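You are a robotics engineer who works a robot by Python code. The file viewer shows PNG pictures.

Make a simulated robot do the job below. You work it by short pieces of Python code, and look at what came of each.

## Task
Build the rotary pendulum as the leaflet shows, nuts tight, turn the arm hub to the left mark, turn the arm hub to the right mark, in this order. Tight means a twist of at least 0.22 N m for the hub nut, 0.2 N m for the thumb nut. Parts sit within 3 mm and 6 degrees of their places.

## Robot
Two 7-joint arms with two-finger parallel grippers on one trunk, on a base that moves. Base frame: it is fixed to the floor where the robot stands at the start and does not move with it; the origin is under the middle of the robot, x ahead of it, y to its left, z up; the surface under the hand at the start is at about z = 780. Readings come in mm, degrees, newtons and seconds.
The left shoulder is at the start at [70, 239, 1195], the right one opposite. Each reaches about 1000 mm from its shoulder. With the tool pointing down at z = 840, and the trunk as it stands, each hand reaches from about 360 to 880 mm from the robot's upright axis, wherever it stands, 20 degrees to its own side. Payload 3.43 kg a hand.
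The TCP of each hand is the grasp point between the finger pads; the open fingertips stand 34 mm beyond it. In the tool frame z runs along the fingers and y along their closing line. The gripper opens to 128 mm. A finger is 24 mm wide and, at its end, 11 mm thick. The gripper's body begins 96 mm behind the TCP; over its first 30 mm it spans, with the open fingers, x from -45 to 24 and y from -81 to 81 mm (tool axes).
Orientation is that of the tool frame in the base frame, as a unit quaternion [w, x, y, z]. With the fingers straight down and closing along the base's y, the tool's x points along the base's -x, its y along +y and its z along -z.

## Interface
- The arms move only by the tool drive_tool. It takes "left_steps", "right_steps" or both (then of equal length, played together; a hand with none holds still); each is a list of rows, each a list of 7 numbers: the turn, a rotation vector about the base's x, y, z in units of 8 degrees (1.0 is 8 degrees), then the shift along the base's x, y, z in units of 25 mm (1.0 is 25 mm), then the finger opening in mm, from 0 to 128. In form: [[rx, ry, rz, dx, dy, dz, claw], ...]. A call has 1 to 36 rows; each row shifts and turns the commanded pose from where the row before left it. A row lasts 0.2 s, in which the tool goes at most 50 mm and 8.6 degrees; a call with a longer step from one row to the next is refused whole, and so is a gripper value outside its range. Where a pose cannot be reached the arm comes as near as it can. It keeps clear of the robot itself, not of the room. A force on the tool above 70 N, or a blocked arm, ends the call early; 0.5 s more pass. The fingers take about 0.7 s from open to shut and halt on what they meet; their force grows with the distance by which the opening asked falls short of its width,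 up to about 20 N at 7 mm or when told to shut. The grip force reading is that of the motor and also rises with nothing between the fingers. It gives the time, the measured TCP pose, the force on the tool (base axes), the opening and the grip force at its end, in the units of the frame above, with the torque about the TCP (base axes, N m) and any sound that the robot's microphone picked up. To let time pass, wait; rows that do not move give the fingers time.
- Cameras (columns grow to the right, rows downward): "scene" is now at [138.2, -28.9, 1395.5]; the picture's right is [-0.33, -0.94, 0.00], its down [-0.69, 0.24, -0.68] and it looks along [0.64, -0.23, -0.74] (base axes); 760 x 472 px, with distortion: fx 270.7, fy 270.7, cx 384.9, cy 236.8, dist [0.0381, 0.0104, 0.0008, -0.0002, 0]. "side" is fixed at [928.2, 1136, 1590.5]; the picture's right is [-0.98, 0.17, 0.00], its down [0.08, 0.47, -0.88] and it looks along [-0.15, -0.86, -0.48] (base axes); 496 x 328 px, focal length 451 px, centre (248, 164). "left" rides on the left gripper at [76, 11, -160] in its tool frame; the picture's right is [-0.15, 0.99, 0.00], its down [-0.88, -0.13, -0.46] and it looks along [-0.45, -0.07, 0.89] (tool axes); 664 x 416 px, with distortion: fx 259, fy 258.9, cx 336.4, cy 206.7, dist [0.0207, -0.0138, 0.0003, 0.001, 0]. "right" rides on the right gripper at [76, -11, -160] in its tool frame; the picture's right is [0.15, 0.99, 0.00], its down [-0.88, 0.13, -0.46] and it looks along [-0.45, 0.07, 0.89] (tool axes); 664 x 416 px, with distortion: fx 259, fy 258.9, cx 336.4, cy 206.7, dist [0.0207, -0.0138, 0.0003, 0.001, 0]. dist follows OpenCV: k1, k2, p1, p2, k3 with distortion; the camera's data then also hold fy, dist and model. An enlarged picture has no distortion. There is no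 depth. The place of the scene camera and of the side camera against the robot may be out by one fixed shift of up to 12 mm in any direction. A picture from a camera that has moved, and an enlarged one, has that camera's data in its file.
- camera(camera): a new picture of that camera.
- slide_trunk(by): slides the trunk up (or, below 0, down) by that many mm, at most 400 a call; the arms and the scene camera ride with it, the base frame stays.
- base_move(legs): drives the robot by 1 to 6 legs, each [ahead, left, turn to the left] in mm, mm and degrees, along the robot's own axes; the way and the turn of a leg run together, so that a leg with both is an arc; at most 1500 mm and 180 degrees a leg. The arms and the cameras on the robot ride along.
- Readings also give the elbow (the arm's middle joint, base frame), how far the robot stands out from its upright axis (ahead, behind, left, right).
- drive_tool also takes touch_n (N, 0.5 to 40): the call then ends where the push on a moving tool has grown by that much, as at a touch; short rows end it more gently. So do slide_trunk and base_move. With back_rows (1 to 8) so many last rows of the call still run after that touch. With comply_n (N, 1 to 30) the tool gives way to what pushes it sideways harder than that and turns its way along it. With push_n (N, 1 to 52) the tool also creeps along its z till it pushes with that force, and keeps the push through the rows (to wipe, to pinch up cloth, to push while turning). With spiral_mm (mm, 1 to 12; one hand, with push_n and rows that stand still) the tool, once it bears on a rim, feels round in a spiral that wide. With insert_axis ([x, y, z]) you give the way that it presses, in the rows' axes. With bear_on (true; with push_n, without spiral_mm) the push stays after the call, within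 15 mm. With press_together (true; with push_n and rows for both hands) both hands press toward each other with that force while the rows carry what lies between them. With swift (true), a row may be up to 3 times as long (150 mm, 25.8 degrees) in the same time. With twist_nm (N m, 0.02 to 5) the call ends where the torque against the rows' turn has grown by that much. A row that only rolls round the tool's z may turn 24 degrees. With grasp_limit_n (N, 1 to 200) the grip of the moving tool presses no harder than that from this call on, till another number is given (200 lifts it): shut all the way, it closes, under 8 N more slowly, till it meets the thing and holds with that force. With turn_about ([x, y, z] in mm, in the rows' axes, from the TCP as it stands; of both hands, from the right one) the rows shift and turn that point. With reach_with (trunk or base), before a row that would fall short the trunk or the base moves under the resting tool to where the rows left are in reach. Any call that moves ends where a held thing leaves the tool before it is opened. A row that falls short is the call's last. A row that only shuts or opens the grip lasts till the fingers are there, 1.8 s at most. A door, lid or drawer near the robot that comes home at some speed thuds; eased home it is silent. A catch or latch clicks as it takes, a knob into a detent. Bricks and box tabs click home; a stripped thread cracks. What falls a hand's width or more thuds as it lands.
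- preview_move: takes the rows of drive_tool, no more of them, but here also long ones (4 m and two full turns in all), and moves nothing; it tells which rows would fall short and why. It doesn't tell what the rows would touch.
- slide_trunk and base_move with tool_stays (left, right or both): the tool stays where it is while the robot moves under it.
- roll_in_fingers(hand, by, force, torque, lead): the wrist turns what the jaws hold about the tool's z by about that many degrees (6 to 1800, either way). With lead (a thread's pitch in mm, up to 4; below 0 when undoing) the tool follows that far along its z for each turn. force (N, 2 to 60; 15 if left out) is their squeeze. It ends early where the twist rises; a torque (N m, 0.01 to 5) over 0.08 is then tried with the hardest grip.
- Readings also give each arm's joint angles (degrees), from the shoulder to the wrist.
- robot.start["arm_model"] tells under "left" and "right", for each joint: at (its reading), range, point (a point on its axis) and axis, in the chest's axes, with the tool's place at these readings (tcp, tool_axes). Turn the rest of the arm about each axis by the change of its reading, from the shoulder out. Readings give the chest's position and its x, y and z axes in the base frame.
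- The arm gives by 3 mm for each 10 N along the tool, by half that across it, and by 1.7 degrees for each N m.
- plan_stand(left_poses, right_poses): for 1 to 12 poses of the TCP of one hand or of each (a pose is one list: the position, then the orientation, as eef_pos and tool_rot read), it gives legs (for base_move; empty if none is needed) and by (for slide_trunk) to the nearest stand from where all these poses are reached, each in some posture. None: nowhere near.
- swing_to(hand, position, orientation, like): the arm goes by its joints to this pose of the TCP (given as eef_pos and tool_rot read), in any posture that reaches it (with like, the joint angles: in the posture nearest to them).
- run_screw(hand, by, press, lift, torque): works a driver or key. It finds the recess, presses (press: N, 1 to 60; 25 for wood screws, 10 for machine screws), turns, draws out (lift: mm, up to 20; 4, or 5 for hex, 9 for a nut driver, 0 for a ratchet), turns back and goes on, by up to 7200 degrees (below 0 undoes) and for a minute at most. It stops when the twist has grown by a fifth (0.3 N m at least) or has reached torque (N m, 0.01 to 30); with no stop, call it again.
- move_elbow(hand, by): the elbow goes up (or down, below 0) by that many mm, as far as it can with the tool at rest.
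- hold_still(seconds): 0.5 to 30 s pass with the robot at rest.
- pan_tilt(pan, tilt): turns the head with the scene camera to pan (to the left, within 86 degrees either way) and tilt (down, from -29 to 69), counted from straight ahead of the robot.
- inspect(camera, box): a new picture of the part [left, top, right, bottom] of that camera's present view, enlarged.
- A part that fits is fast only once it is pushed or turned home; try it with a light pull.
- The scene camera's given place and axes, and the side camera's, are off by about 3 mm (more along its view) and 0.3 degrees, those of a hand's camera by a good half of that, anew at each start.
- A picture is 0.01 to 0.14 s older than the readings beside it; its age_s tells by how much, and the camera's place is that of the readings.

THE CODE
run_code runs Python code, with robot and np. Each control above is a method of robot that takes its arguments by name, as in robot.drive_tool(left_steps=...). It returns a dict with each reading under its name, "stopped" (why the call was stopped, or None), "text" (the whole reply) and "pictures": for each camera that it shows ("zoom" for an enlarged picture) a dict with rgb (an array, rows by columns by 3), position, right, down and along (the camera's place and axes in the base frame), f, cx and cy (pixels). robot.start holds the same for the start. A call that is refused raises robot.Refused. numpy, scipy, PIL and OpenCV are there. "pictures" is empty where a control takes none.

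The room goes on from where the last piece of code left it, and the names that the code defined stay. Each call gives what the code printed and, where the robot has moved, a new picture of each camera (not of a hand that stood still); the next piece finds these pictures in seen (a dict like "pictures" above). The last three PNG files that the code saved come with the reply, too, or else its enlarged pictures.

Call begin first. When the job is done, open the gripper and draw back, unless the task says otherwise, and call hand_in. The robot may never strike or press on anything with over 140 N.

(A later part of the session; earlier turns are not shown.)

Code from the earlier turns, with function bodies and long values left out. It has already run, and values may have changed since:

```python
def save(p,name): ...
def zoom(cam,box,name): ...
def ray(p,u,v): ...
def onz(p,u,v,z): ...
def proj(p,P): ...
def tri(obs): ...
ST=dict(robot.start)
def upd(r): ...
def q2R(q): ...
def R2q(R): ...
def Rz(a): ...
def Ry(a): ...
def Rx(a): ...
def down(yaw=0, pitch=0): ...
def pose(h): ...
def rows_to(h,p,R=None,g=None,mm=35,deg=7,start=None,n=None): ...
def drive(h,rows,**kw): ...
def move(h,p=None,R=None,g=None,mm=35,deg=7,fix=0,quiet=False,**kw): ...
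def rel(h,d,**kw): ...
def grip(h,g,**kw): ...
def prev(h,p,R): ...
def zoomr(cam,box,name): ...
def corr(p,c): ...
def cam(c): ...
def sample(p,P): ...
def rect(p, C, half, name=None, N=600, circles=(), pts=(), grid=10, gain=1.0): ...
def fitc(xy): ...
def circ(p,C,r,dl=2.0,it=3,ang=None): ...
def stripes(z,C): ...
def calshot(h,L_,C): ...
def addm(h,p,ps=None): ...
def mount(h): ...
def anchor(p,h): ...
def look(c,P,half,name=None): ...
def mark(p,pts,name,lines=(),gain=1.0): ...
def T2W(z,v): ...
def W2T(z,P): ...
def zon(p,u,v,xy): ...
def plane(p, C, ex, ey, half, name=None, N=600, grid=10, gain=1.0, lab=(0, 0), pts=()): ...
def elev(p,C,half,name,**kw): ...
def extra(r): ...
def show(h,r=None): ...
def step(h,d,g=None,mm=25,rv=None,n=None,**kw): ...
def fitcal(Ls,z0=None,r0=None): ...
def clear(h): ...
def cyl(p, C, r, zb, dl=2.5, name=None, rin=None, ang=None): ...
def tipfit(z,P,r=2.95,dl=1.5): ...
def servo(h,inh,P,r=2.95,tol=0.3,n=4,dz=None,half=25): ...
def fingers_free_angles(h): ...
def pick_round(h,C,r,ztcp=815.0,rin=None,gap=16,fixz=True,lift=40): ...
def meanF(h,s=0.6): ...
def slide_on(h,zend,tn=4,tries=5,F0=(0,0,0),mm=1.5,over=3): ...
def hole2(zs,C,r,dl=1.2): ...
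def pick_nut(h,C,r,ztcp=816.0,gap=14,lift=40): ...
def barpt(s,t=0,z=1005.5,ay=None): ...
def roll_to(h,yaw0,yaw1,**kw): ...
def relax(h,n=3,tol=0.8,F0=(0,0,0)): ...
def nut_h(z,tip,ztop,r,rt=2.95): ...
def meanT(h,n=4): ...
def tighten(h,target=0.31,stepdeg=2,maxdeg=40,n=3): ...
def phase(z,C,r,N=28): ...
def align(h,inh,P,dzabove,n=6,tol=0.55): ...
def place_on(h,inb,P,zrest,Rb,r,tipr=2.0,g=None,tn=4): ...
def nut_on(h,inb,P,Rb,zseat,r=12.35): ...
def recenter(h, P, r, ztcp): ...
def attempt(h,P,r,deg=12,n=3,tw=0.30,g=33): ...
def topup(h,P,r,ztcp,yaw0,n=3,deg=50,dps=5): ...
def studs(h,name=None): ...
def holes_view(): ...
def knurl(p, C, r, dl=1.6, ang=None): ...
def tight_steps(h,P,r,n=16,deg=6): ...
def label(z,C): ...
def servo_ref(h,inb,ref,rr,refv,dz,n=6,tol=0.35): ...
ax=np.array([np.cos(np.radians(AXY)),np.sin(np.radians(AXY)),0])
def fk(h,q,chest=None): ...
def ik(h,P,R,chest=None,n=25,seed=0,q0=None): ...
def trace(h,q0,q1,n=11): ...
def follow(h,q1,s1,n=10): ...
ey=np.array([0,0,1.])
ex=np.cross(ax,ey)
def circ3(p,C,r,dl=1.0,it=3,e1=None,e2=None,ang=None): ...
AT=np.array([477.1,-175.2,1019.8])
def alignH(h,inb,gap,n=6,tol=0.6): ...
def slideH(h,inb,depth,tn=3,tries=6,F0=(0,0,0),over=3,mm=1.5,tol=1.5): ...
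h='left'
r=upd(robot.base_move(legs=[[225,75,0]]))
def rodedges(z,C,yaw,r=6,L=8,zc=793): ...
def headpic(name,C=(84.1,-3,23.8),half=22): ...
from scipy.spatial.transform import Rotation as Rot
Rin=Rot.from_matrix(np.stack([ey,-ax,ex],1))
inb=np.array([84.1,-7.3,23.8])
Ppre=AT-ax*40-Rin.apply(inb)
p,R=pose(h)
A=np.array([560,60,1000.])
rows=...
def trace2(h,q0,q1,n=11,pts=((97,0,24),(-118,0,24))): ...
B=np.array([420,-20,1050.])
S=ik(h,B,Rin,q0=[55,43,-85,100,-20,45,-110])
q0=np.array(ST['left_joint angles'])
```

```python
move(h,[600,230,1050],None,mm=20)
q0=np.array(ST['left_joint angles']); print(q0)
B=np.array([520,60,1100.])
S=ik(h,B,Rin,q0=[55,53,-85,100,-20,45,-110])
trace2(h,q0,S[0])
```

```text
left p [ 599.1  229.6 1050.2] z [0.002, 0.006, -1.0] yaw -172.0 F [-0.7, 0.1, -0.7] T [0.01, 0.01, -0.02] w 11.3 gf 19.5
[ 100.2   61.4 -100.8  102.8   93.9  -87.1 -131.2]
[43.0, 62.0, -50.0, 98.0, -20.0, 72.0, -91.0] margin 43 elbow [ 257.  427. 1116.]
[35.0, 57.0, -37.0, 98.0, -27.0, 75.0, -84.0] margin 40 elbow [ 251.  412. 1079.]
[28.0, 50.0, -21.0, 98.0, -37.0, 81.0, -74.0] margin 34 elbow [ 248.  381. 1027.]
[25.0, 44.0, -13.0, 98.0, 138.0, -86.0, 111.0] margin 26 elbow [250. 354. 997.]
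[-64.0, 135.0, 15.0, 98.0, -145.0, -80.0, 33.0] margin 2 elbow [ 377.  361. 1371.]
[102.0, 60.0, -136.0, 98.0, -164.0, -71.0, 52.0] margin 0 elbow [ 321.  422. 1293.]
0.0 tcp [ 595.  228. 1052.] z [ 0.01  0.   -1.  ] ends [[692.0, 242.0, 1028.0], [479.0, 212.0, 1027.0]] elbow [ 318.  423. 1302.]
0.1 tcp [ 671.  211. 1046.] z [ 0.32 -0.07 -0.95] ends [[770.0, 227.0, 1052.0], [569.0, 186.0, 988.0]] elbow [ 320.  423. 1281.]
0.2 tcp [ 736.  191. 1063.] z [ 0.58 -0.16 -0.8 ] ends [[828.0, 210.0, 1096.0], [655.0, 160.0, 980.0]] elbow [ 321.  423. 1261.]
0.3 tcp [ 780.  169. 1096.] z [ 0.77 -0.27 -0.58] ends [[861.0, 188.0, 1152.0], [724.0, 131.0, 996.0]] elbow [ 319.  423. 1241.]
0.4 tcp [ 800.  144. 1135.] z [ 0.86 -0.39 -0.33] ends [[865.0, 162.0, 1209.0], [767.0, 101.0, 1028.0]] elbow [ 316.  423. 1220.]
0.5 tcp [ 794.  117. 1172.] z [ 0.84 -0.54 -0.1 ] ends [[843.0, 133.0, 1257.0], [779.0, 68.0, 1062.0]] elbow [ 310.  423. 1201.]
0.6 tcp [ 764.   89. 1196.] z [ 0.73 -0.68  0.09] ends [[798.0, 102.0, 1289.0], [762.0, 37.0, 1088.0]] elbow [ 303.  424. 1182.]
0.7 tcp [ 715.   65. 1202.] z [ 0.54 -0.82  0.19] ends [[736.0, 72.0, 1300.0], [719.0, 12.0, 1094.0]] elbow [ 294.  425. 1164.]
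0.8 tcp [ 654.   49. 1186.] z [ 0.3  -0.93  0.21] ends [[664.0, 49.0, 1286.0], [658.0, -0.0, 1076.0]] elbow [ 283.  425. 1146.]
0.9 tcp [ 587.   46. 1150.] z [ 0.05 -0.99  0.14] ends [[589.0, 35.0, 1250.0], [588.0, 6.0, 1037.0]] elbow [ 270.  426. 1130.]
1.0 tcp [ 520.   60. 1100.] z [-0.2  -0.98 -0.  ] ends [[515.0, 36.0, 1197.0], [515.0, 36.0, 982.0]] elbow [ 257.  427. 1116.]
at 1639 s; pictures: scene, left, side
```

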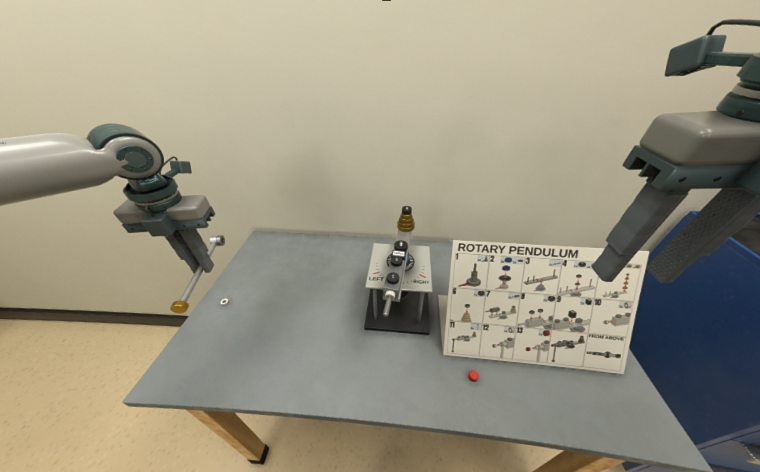

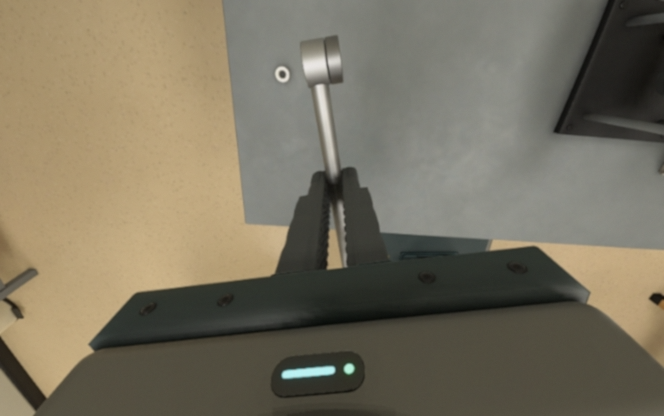

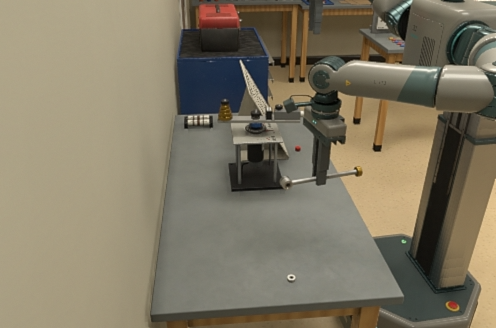

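```python
q1=S[0]; q0=np.array(ST['left_joint angles'])
rows=follow(h,q1,0.42); print(len(rows))
pv=robot.preview_move(left_steps=rows[:36])['text']; print(pv)
if 'every row' in pv:
    drive(h,rows); show(h); print(ST['left_joint angles'])
    qm=q0*0.25+q1*0.75; pm,rm,_=fk(h,qm)
    trace2(h,np.array(ST['left_joint angles']),qm,n=6)
```

```text
20
every row is in reach
left p [ 805.5  140.7 1141.3] z [0.861, -0.418, -0.289] yaw 162.3 F [0.8, 0.8, -1.9] T [0.02, 0.03, 0.0] w 11.3 gf 19.5
[79.6, 61.8, -83.7, 100.7, 44.7, -19.3, -111.5]
0.0 tcp [ 802.  140. 1145.] z [ 0.86 -0.42 -0.28] ends [[864.0, 158.0, 1222.0], [773.0, 96.0, 1037.0]] elbow [ 316.  424. 1226.]
0.2 tcp [ 797.  119. 1168.] z [ 0.84 -0.52 -0.13] ends [[849.0, 135.0, 1252.0], [779.0, 72.0, 1058.0]] elbow [ 313.  424. 1211.]
0.4 tcp [ 781.  100. 1186.] z [ 0.78 -0.62  0.  ] ends [[823.0, 114.0, 1275.0], [772.0, 50.0, 1076.0]] elbow [ 309.  424. 1196.]
0.6 tcp [ 756.   82. 1197.] z [ 0.69 -0.72  0.11] ends [[788.0, 93.0, 1291.0], [754.0, 30.0, 1088.0]] elbow [ 303.  424. 1181.]
0.8 tcp [ 724.   67. 1200.] z [ 0.57 -0.8   0.18] ends [[747.0, 75.0, 1297.0], [726.0, 15.0, 1092.0]] elbow [ 297.  425. 1167.]
1.0 tcp [ 687.   56. 1195.] z [ 0.42 -0.88  0.21] ends [[702.0, 60.0, 1294.0], [691.0, 4.0, 1086.0]] elbow [ 289.  425. 1153.]
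at 1644 s; pictures: scene, left, side
```

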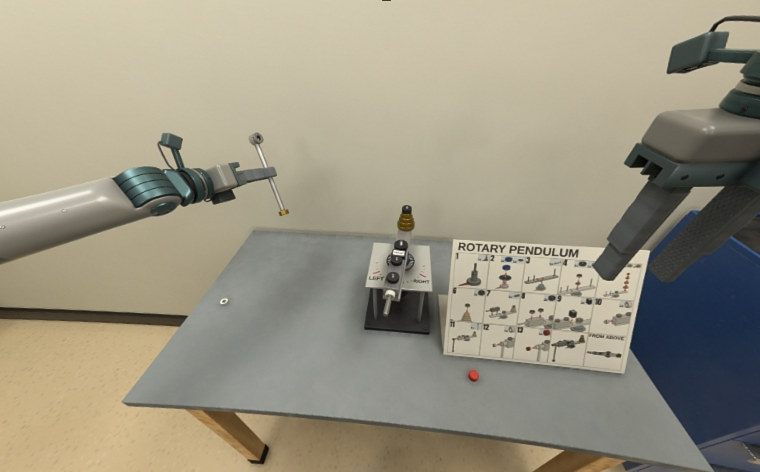

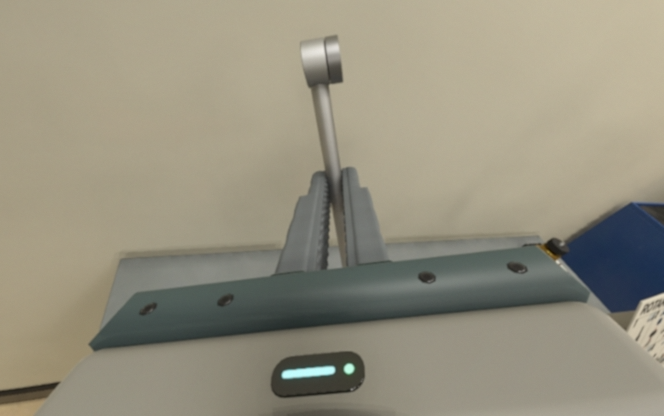

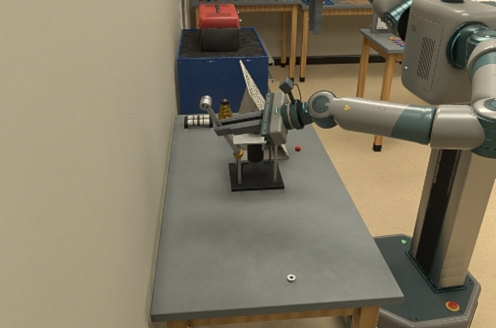

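```python
r=upd(robot.swing_to(hand='left',position=[float(x) for x in pm],orientation=[float(x) for x in R2q(rm)],like=[float(x) for x in qm])); extra(r); show(h); print(ST['left_joint angles'])
p,R=pose(h)
B=np.array([520,60,1100.]); B2=np.array([430,-40,960.])
rows=rows_to(h,B,Rin,mm=60,deg=10)+rows_to(h,B2,Rin,mm=60,start=(B,Rin))+rows_to(h,Ppre,Rin,mm=60,start=(B2,Rin))+rows_to(h,Ppre+ax*85,Rin,mm=60,start=(Ppre,Rin))
print(robot.preview_move(left_steps=rows)['text'])
headpic('a.png');
```

```text
Traceback (most recent call last):
  File "code137", line 1, in <module>
    r=upd(robot.swing_to(hand='left',position=[float(x) for x in pm],orientation=[float(x) for x in R2q(rm)],like=[float(x) for x in qm])); extra(r); show(h); print(ST['left_joint angles'])
          ~~~~~~~~~~~~~~^^^^^^^^^^^^^^^^^^^^^^^^^^^^^^^^^^^^^^^^^^^^^^^^^^^^^^^^^^^^^^^^^^^^^^^^^^^^^^^^^^^^^^^^^^^^^^^^^^^^^^^^^^^^^^^^^
Refused: it found no way there; nothing moved
at 1644 s; pictures: scene, side
```

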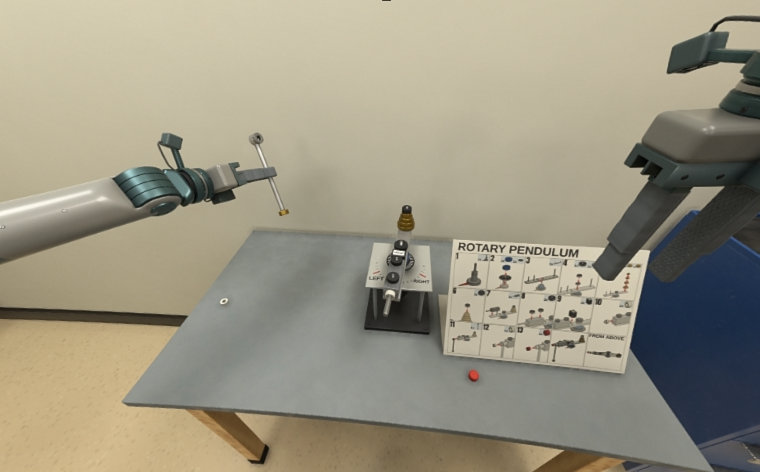

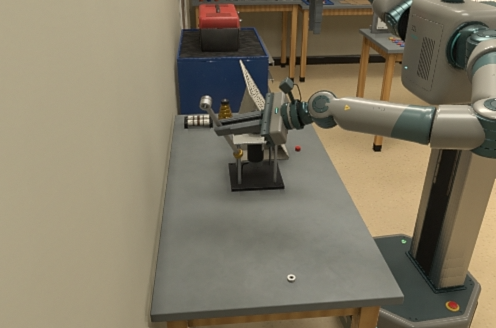

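```python
rows=follow(h,q1,1.0,n=14); print(len(rows))
B=np.array([520,60,1100.]); B2=np.array([430,-40,960.])
rows2=rows_to(h,B2,Rin,mm=90,start=(B,Rin))+rows_to(h,Ppre,Rin,mm=120,start=(B2,Rin))+rows_to(h,Ppre+ax*85,Rin,mm=90,start=(Ppre,Rin))
print(len(rows2))
print(robot.preview_move(left_steps=(rows+rows2)[:36])['text'])
```

```text
28
5
every row is in reach
at 1644 s; pictures: scene, side
```

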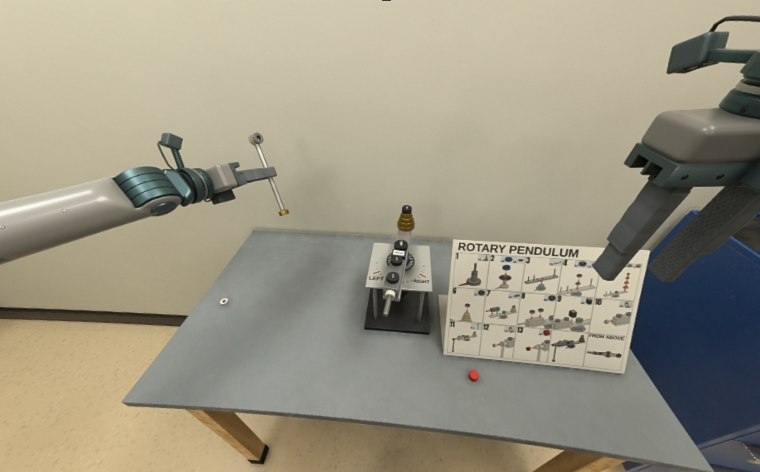

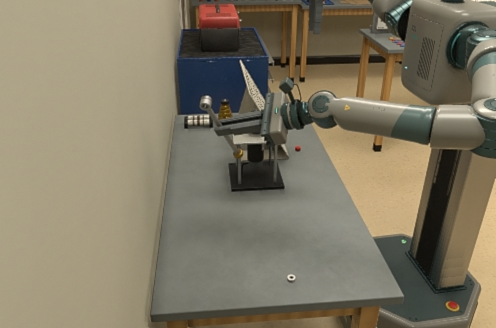

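```python
drive(h,rows); show(h); print(ST['left_joint angles'])
move(h,[440,-20,1000],Rin,mm=20); print(ST['left_joint angles'],ST['left_elbow'])
prev(h,Ppre,Rin)
headpic('a.png');
```

```text
left p [ 524.8   58.8 1093.4] z [-0.195, -0.981, 0.0] yaw 78.7 F [-0.5, 0.5, -2.0] T [0.05, -0.05, 0.0] w 11.3 gf 20.0
[72.6, 65.6, -93.2, 97.4, -2.9, 69.0, -109.3]
left p [ 438.3  -19.6 1001. ] z [-0.197, -0.98, 0.0] yaw 78.6 F [0.3, 0.3, -1.4] T [0.04, 0.0, -0.05] w 11.3 gf 20.4
[61.3, 63.8, -96.6, 110.3, -4.5, 53.1, -122.0] [277.4, 432.4, 1157.7]
every row is in reach
at 1653 s; pictures: scene, left, side, a.png
```

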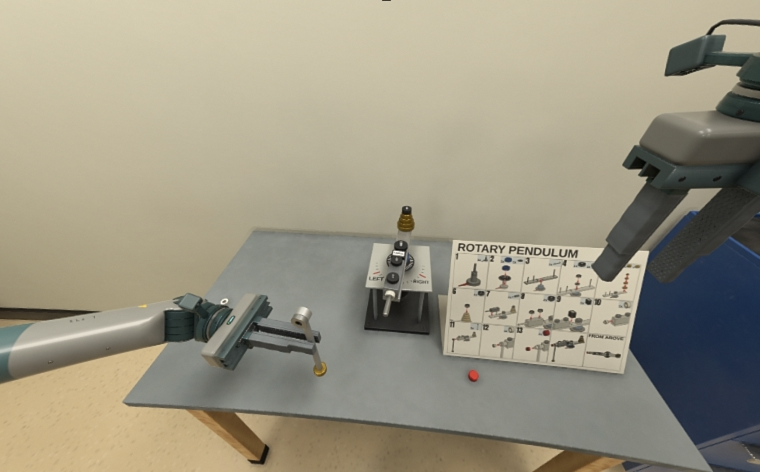

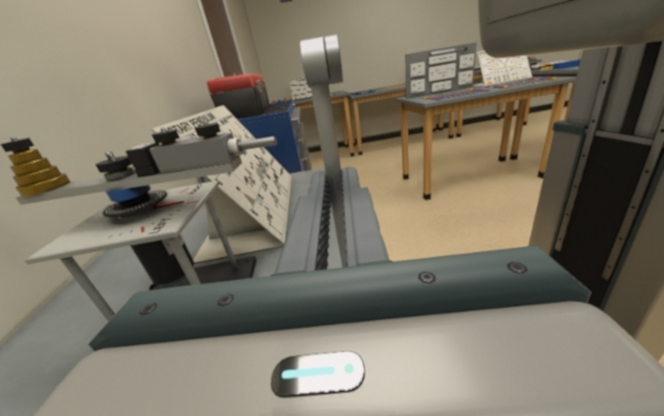

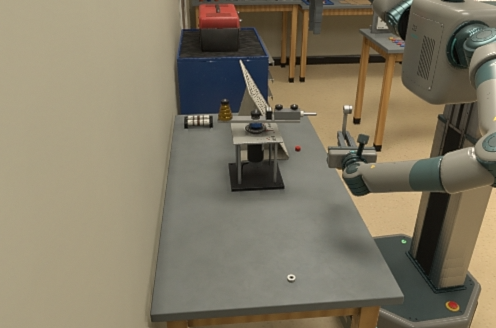

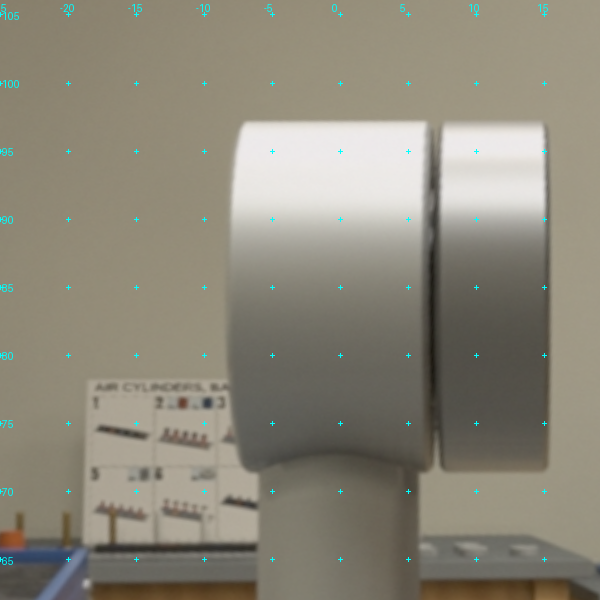

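```python
inb=np.array([84.4,-7.3,23.8])
Ppre=AT-ax*30-Rin.apply(inb)
move(h,Ppre-ax*15+[0,0,5],Rin,mm=15)
move(h,Ppre,Rin,mm=5,fix=1); print(ST['left_joint angles'],ST['left_elbow'])
prev('right',[400,-190,1150],down(168.75))
def sidepic(name,half=35,dep=0):
    C=AT+ax*dep; z=look(h,C,half*1.3); plane(z,C,-ax,ey,half,name,grid=5,gain=1.3,lab=(-dep,0)); return z
z=sidepic('a.png',dep=-15,half=40); H=T2W(z,inb)-AT; print(H@ax,H@ex,H[2])
```

```text
left p [ 431.1 -141.1  939.7] z [-0.201, -0.98, -0.0] yaw 78.4 F [-1.1, 0.3, -1.4] T [0.03, 0.04, 0.0] w 11.3 gf 19.5
left p [ 444.8 -145.6  935.1] z [-0.19, -0.982, -0.001] yaw 79.0 F [0.0, 0.3, -1.1] T [0.06, 0.05, 0.01] w 11.3 gf 20.1
[55.4, 47.4, -96.7, 106.2, -4.0, 39.9, -126.7] [344.6, 356.7, 1082.6]
every row is in reach
-29.534325820812914 1.2150649602112056 -0.0684371681184075
at 1658 s; pictures: scene, left, side, a.png
```

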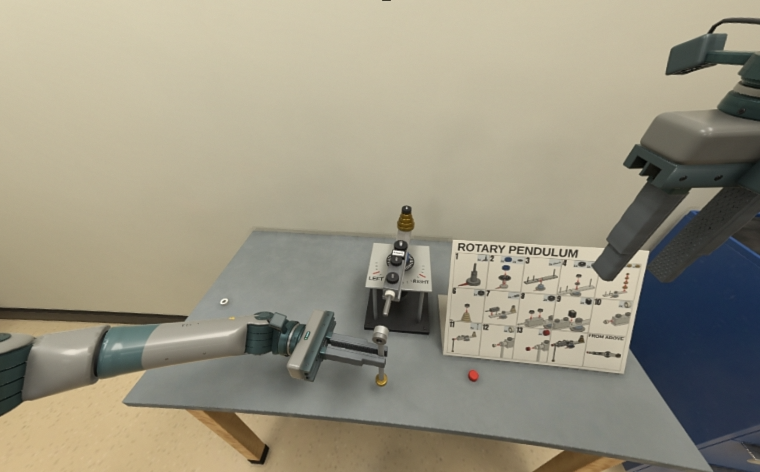

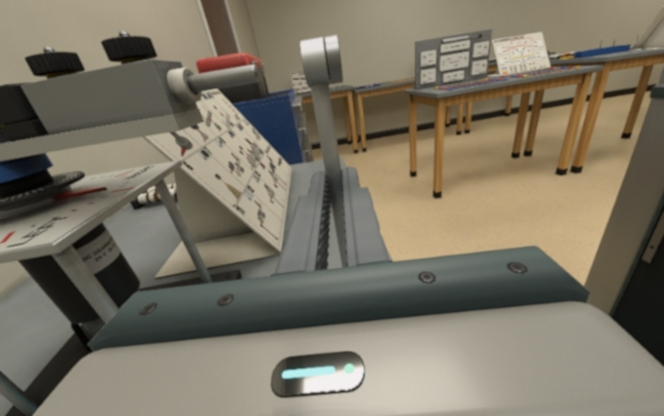

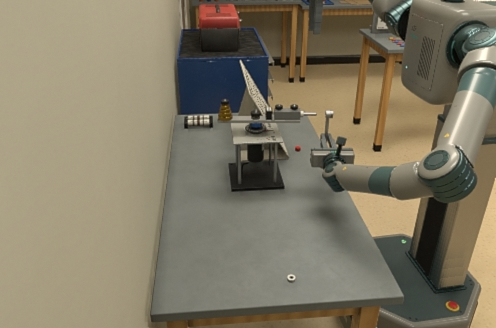

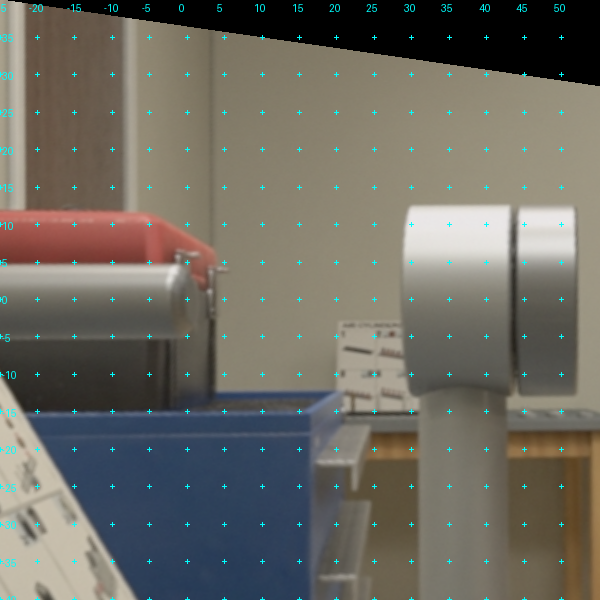

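```python
move('right',[395,-172,1150],down(168.75),mm=25)
def toppic(name,dep=-15,half=40):
    C=AT+ax*dep; z=look('right',C,half*1.3); plane(z,C,ex,ax,half,name,grid=5,gain=1.3,lab=(0,dep)); print('cam side',(z['position']-AT)@ex,'along',(z['position']-AT)@ax); return z
toppic('a.png');
```

```text
right p [ 394.  -170.7 1148.9] z [0.002, -0.0, -1.0] yaw 169.0 F [-0.3, 1.9, 0.0] T [0.0, -0.02, -0.01] w 50.5 gf 0.1
cam side 0.7164561654475643 along -8.924686903376257
at 1661 s; pictures: scene, right, left, side, a.png
```

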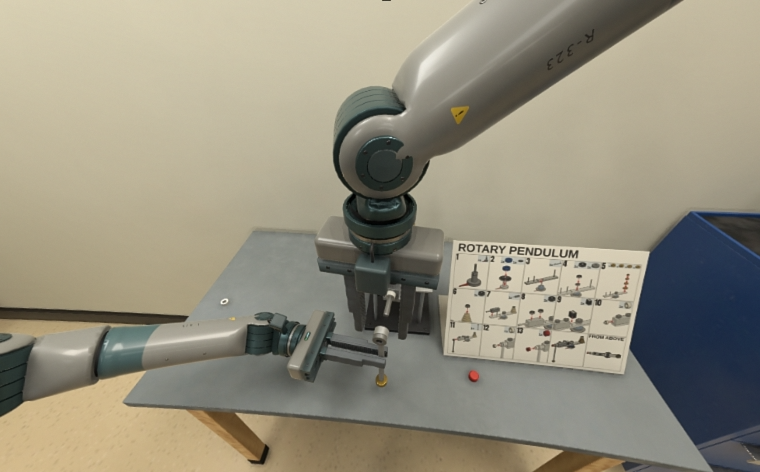

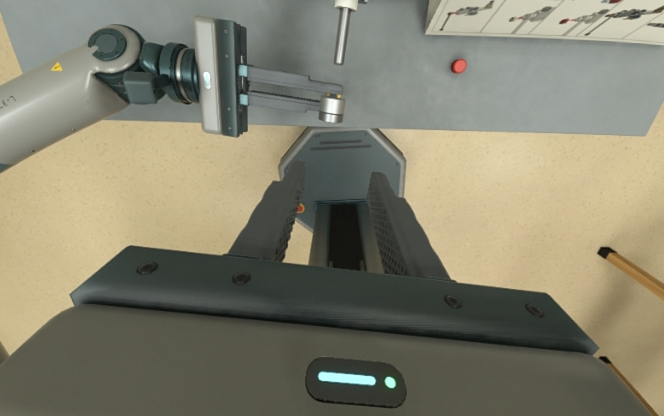

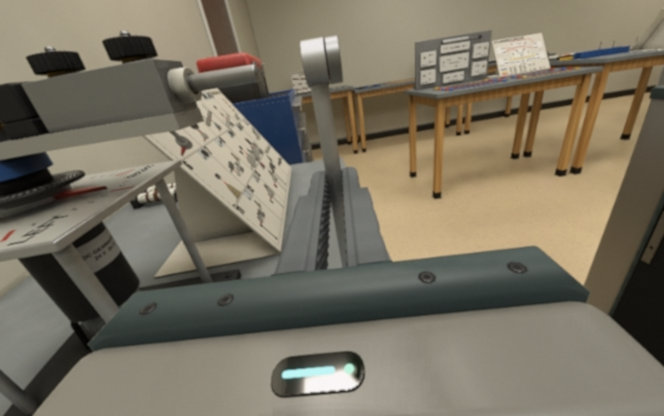

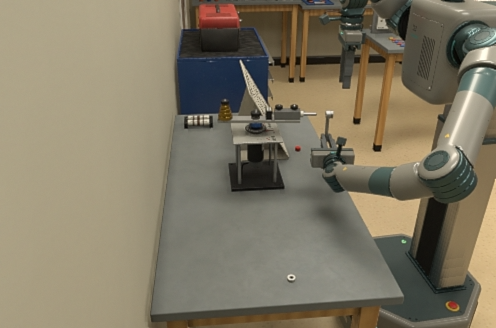

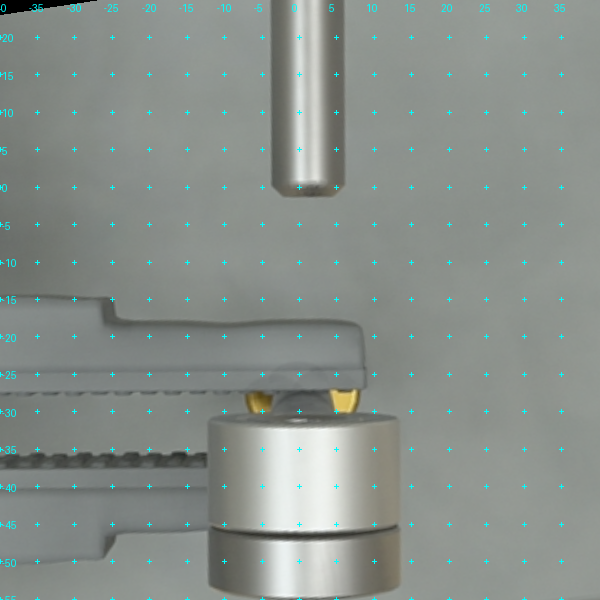

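```python
F0=meanF(h,1.0); print(F0)
step(h,ax*26+ex*0.4+[0,0,-0.2],mm=4); show(h)
toppic('a.png',dep=-5,half=25); z=sidepic('b.png',dep=-5,half=25); H=T2W(z,inb)-AT; print(H@ax,H@ex,H[2])
```

```text
[ 0.09 -0.07 -1.47]
left p [ 469.9 -150.1  936.4] z [-0.191, -0.982, 0.0] yaw 79.0 F [0.5, 0.9, -1.3] T [0.03, -0.02, 0.0] w 11.3 gf 20.0
cam side 0.6119270182660868 along -8.614539436937283
-4.083875009152556 0.24826618708232012 1.0334345026396932
at 1664 s; pictures: scene, left, side, a.png, b.png
```

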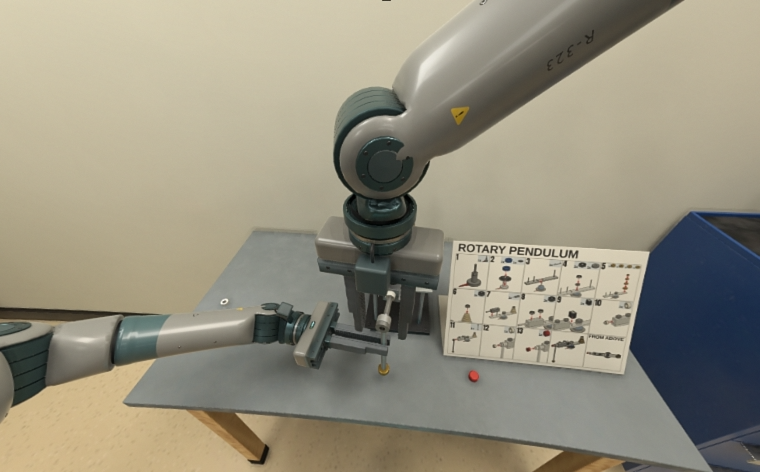

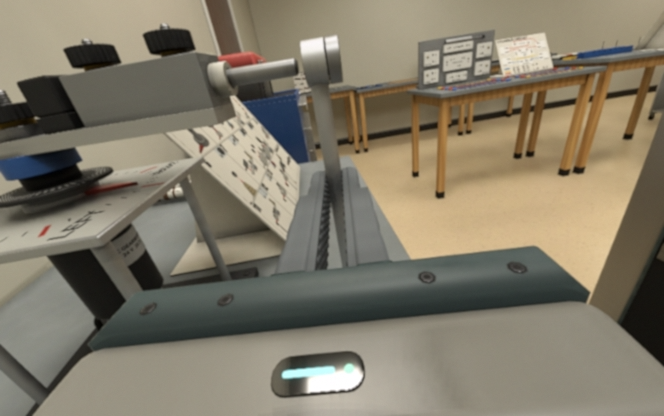

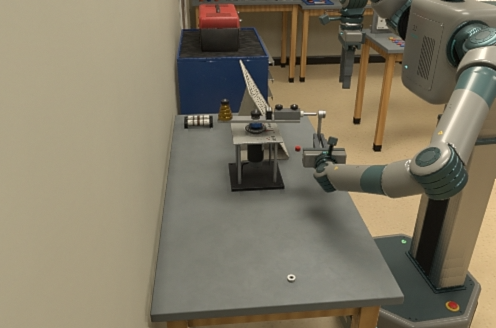

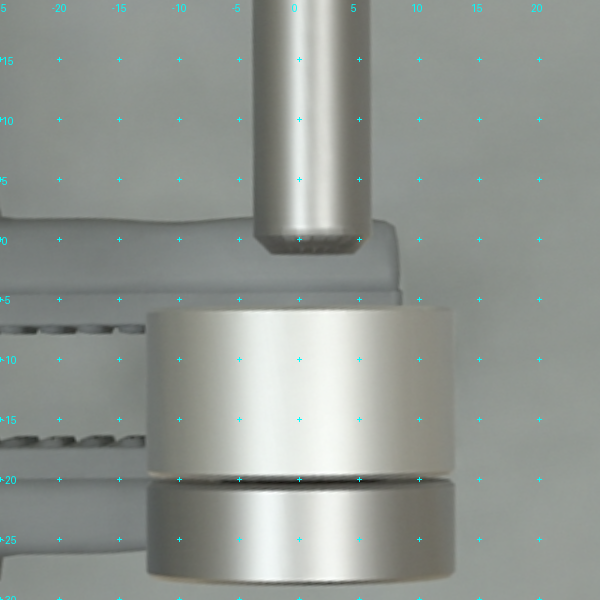

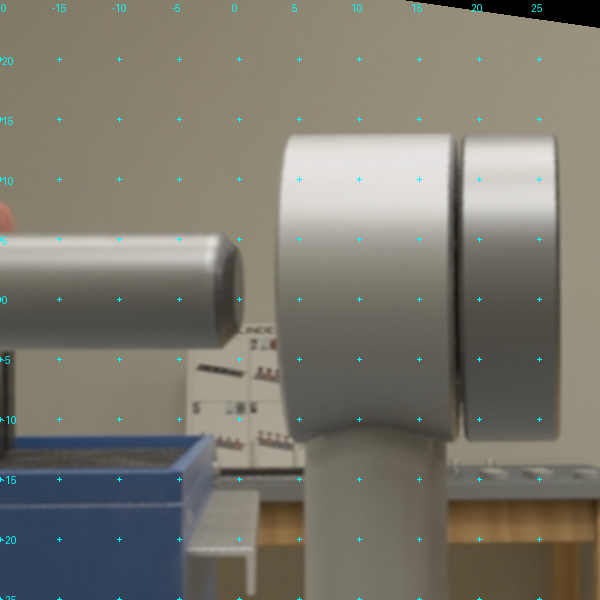

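```python
step(h,ax*1.5+ex*0.9+[0,0,-0.4],mm=1); show(h)
toppic('a.png',dep=-5,half=25); z=sidepic('b.png',dep=-5,half=25); H=T2W(z,inb)-AT; print(H@ax,H@ex,H[2])
```

```text
left p [ 471.3 -152.8  934.9] z [-0.192, -0.981, -0.001] yaw 78.9 F [0.1, 0.5, -1.3] T [0.04, -0.01, -0.02] w 11.3 gf 20.0
cam side 0.6652361278677978 along -8.553259134348304
-2.146279911649783 2.5009479334319007 -0.5991014439688342
at 1665 s; pictures: scene, side, a.png, b.png
```

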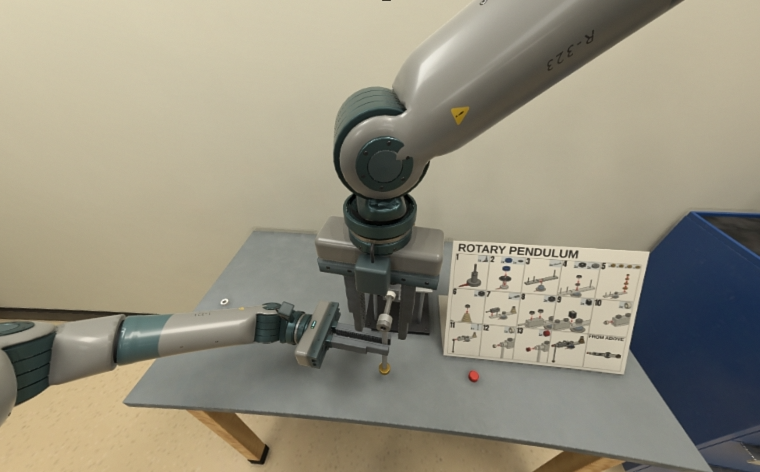

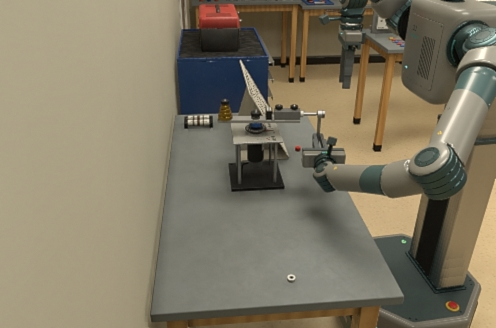

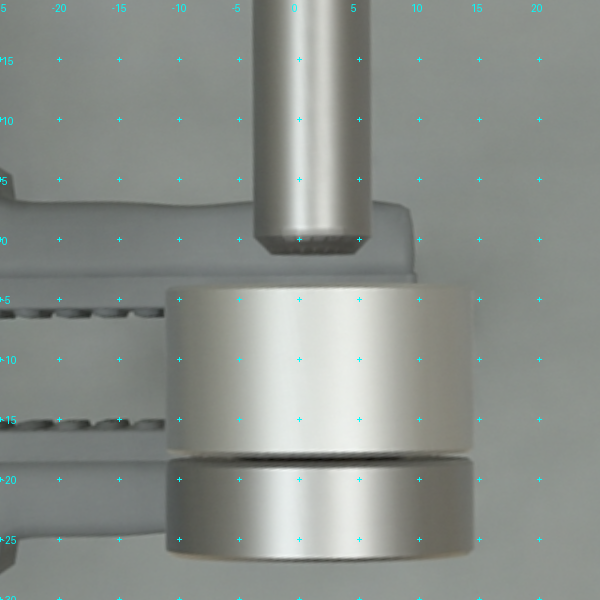

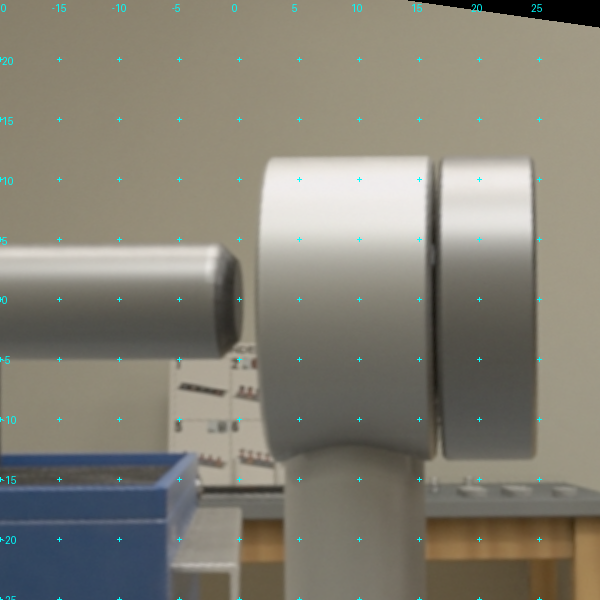

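```python
F0=np.array([0,0,-1.5])
r=step(h,ax*2-ex*0.3+[0,0,0.25],mm=1,touch_n=2.5)
ok=slideH(h,inb,12,tn=2.5,F0=F0,over=1,mm=1.0,tries=4); print(ok); show(h)
toppic('a.png',dep=5,half=25); z=sidepic('b.png',dep=5,half=25)
```

```text
depth 15.0 side 1.1 up 0.0 F along 0.1 side 0.2 up 0.8
True
left p [ 488.6 -154.3  935.5] z [-0.192, -0.981, -0.001] yaw 78.9 F [0.0, 0.7, -1.4] T [0.04, -0.02, -0.01] w 11.3 gf 20.2
cam side 0.675968374700201 along -8.607398245540091
at 1670 s; pictures: scene, left, side, a.png, b.png
```

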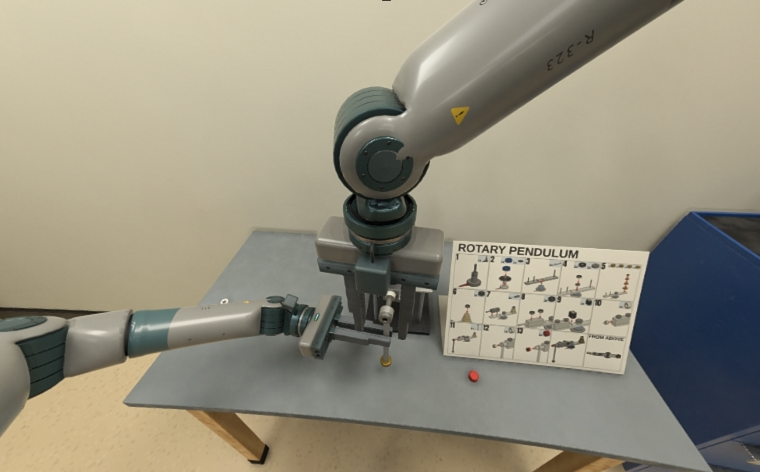

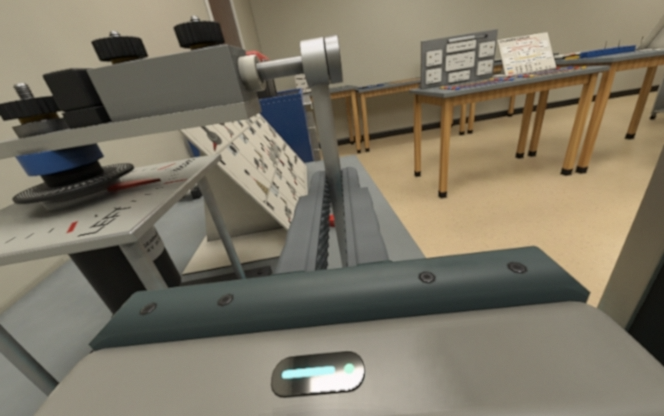

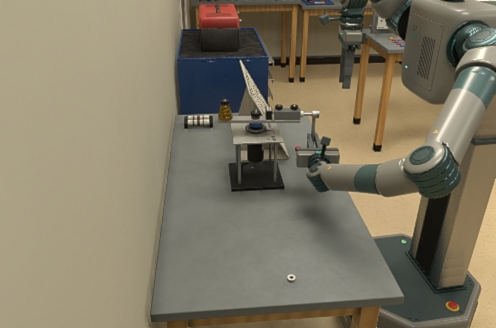

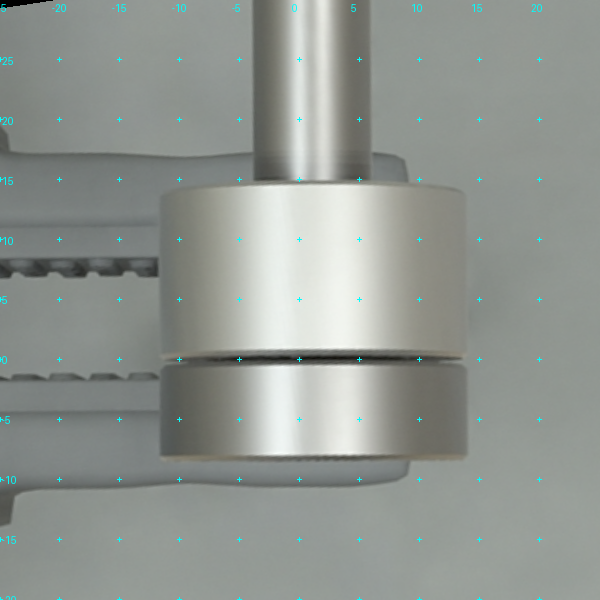

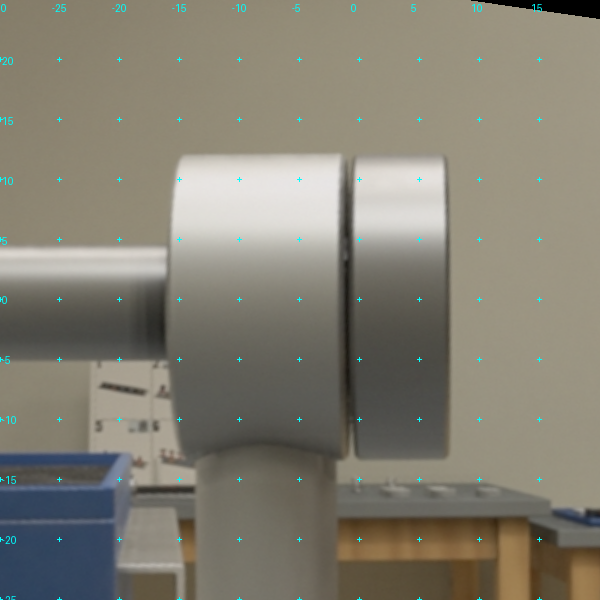

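```python
ok=slideH(h,inb,43.2,tn=2.5,F0=F0,over=2,mm=1.2,tries=4); print(ok); show(h)
toppic('a.png',dep=28,half=32); z=sidepic('b.png',dep=28,half=32)
```

```text
>> heard: snap
  depth 43.2 side 0.3 up 0.2 F along -0.4 side -0.1 up -0.5
True
left p [ 516.6 -159.   935.7] z [-0.195, -0.981, -0.002] yaw 78.8 F [-0.3, 1.1, -2.0] T [0.1, -0.1, -0.01] w 11.3 gf 20.6
cam side 0.6722875609581833 along -8.611602742505912
at 1676 s; pictures: scene, left, side, a.png, b.png
```

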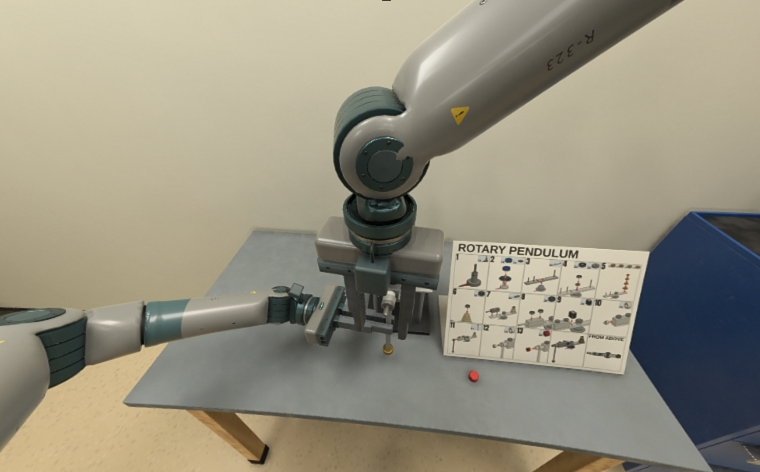

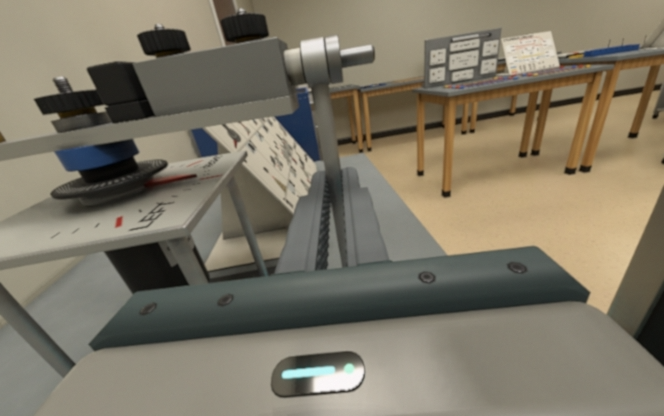

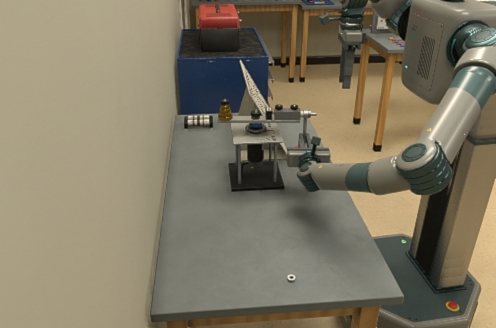

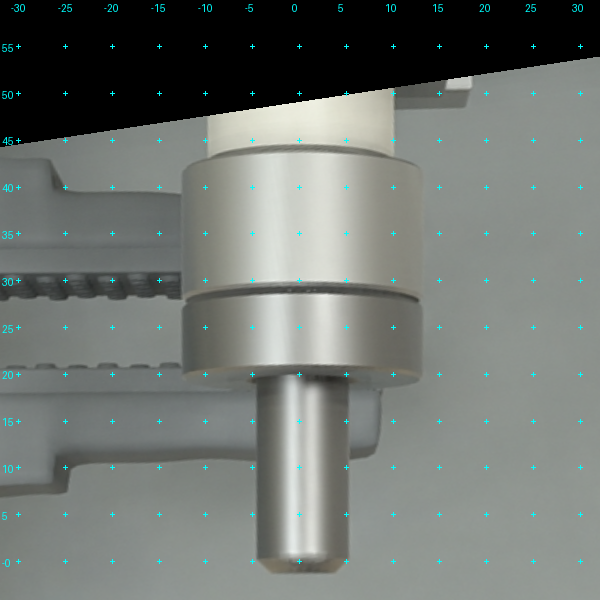

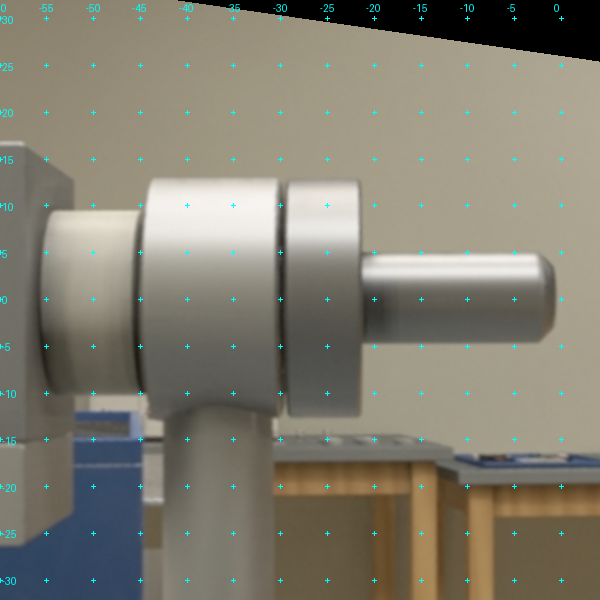

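```python
grip(h,18); grip(h,40)
z=sidepic('b.png',dep=28,half=32)
step(h,-ex*70,mm=8,touch_n=4); show(h)
upd(robot.hold_still(seconds=1))
toppic('a.png',dep=22,half=32); 
z=look(h,AT+ax*35-[0,0,60],120); save(z,'c.png')
```

```text
left p [ 517.4 -160.2  936.6] z [-0.191, -0.982, 0.0] yaw 79.0 F [-1.2, 0.1, -1.4] T [-0.03, -0.02, -0.03] w 18.2 gf 0.0
left p [ 517.4 -160.2  936.7] z [-0.19, -0.982, 0.001] yaw 79.0 F [0.0, 0.5, -0.7] T [-0.02, -0.01, 0.01] w 40.1 gf 0.1
left p [530.  -90.9 935.2] z [-0.193, -0.981, 0.0] yaw 78.9 F [0.7, -0.4, 0.2] T [-0.01, 0.0, 0.0] w 40.1 gf 0.2
cam side 0.690055970886068 along -8.659257700976797
at 1682 s; pictures: scene, left, side, b.png, a.png, c.png
```

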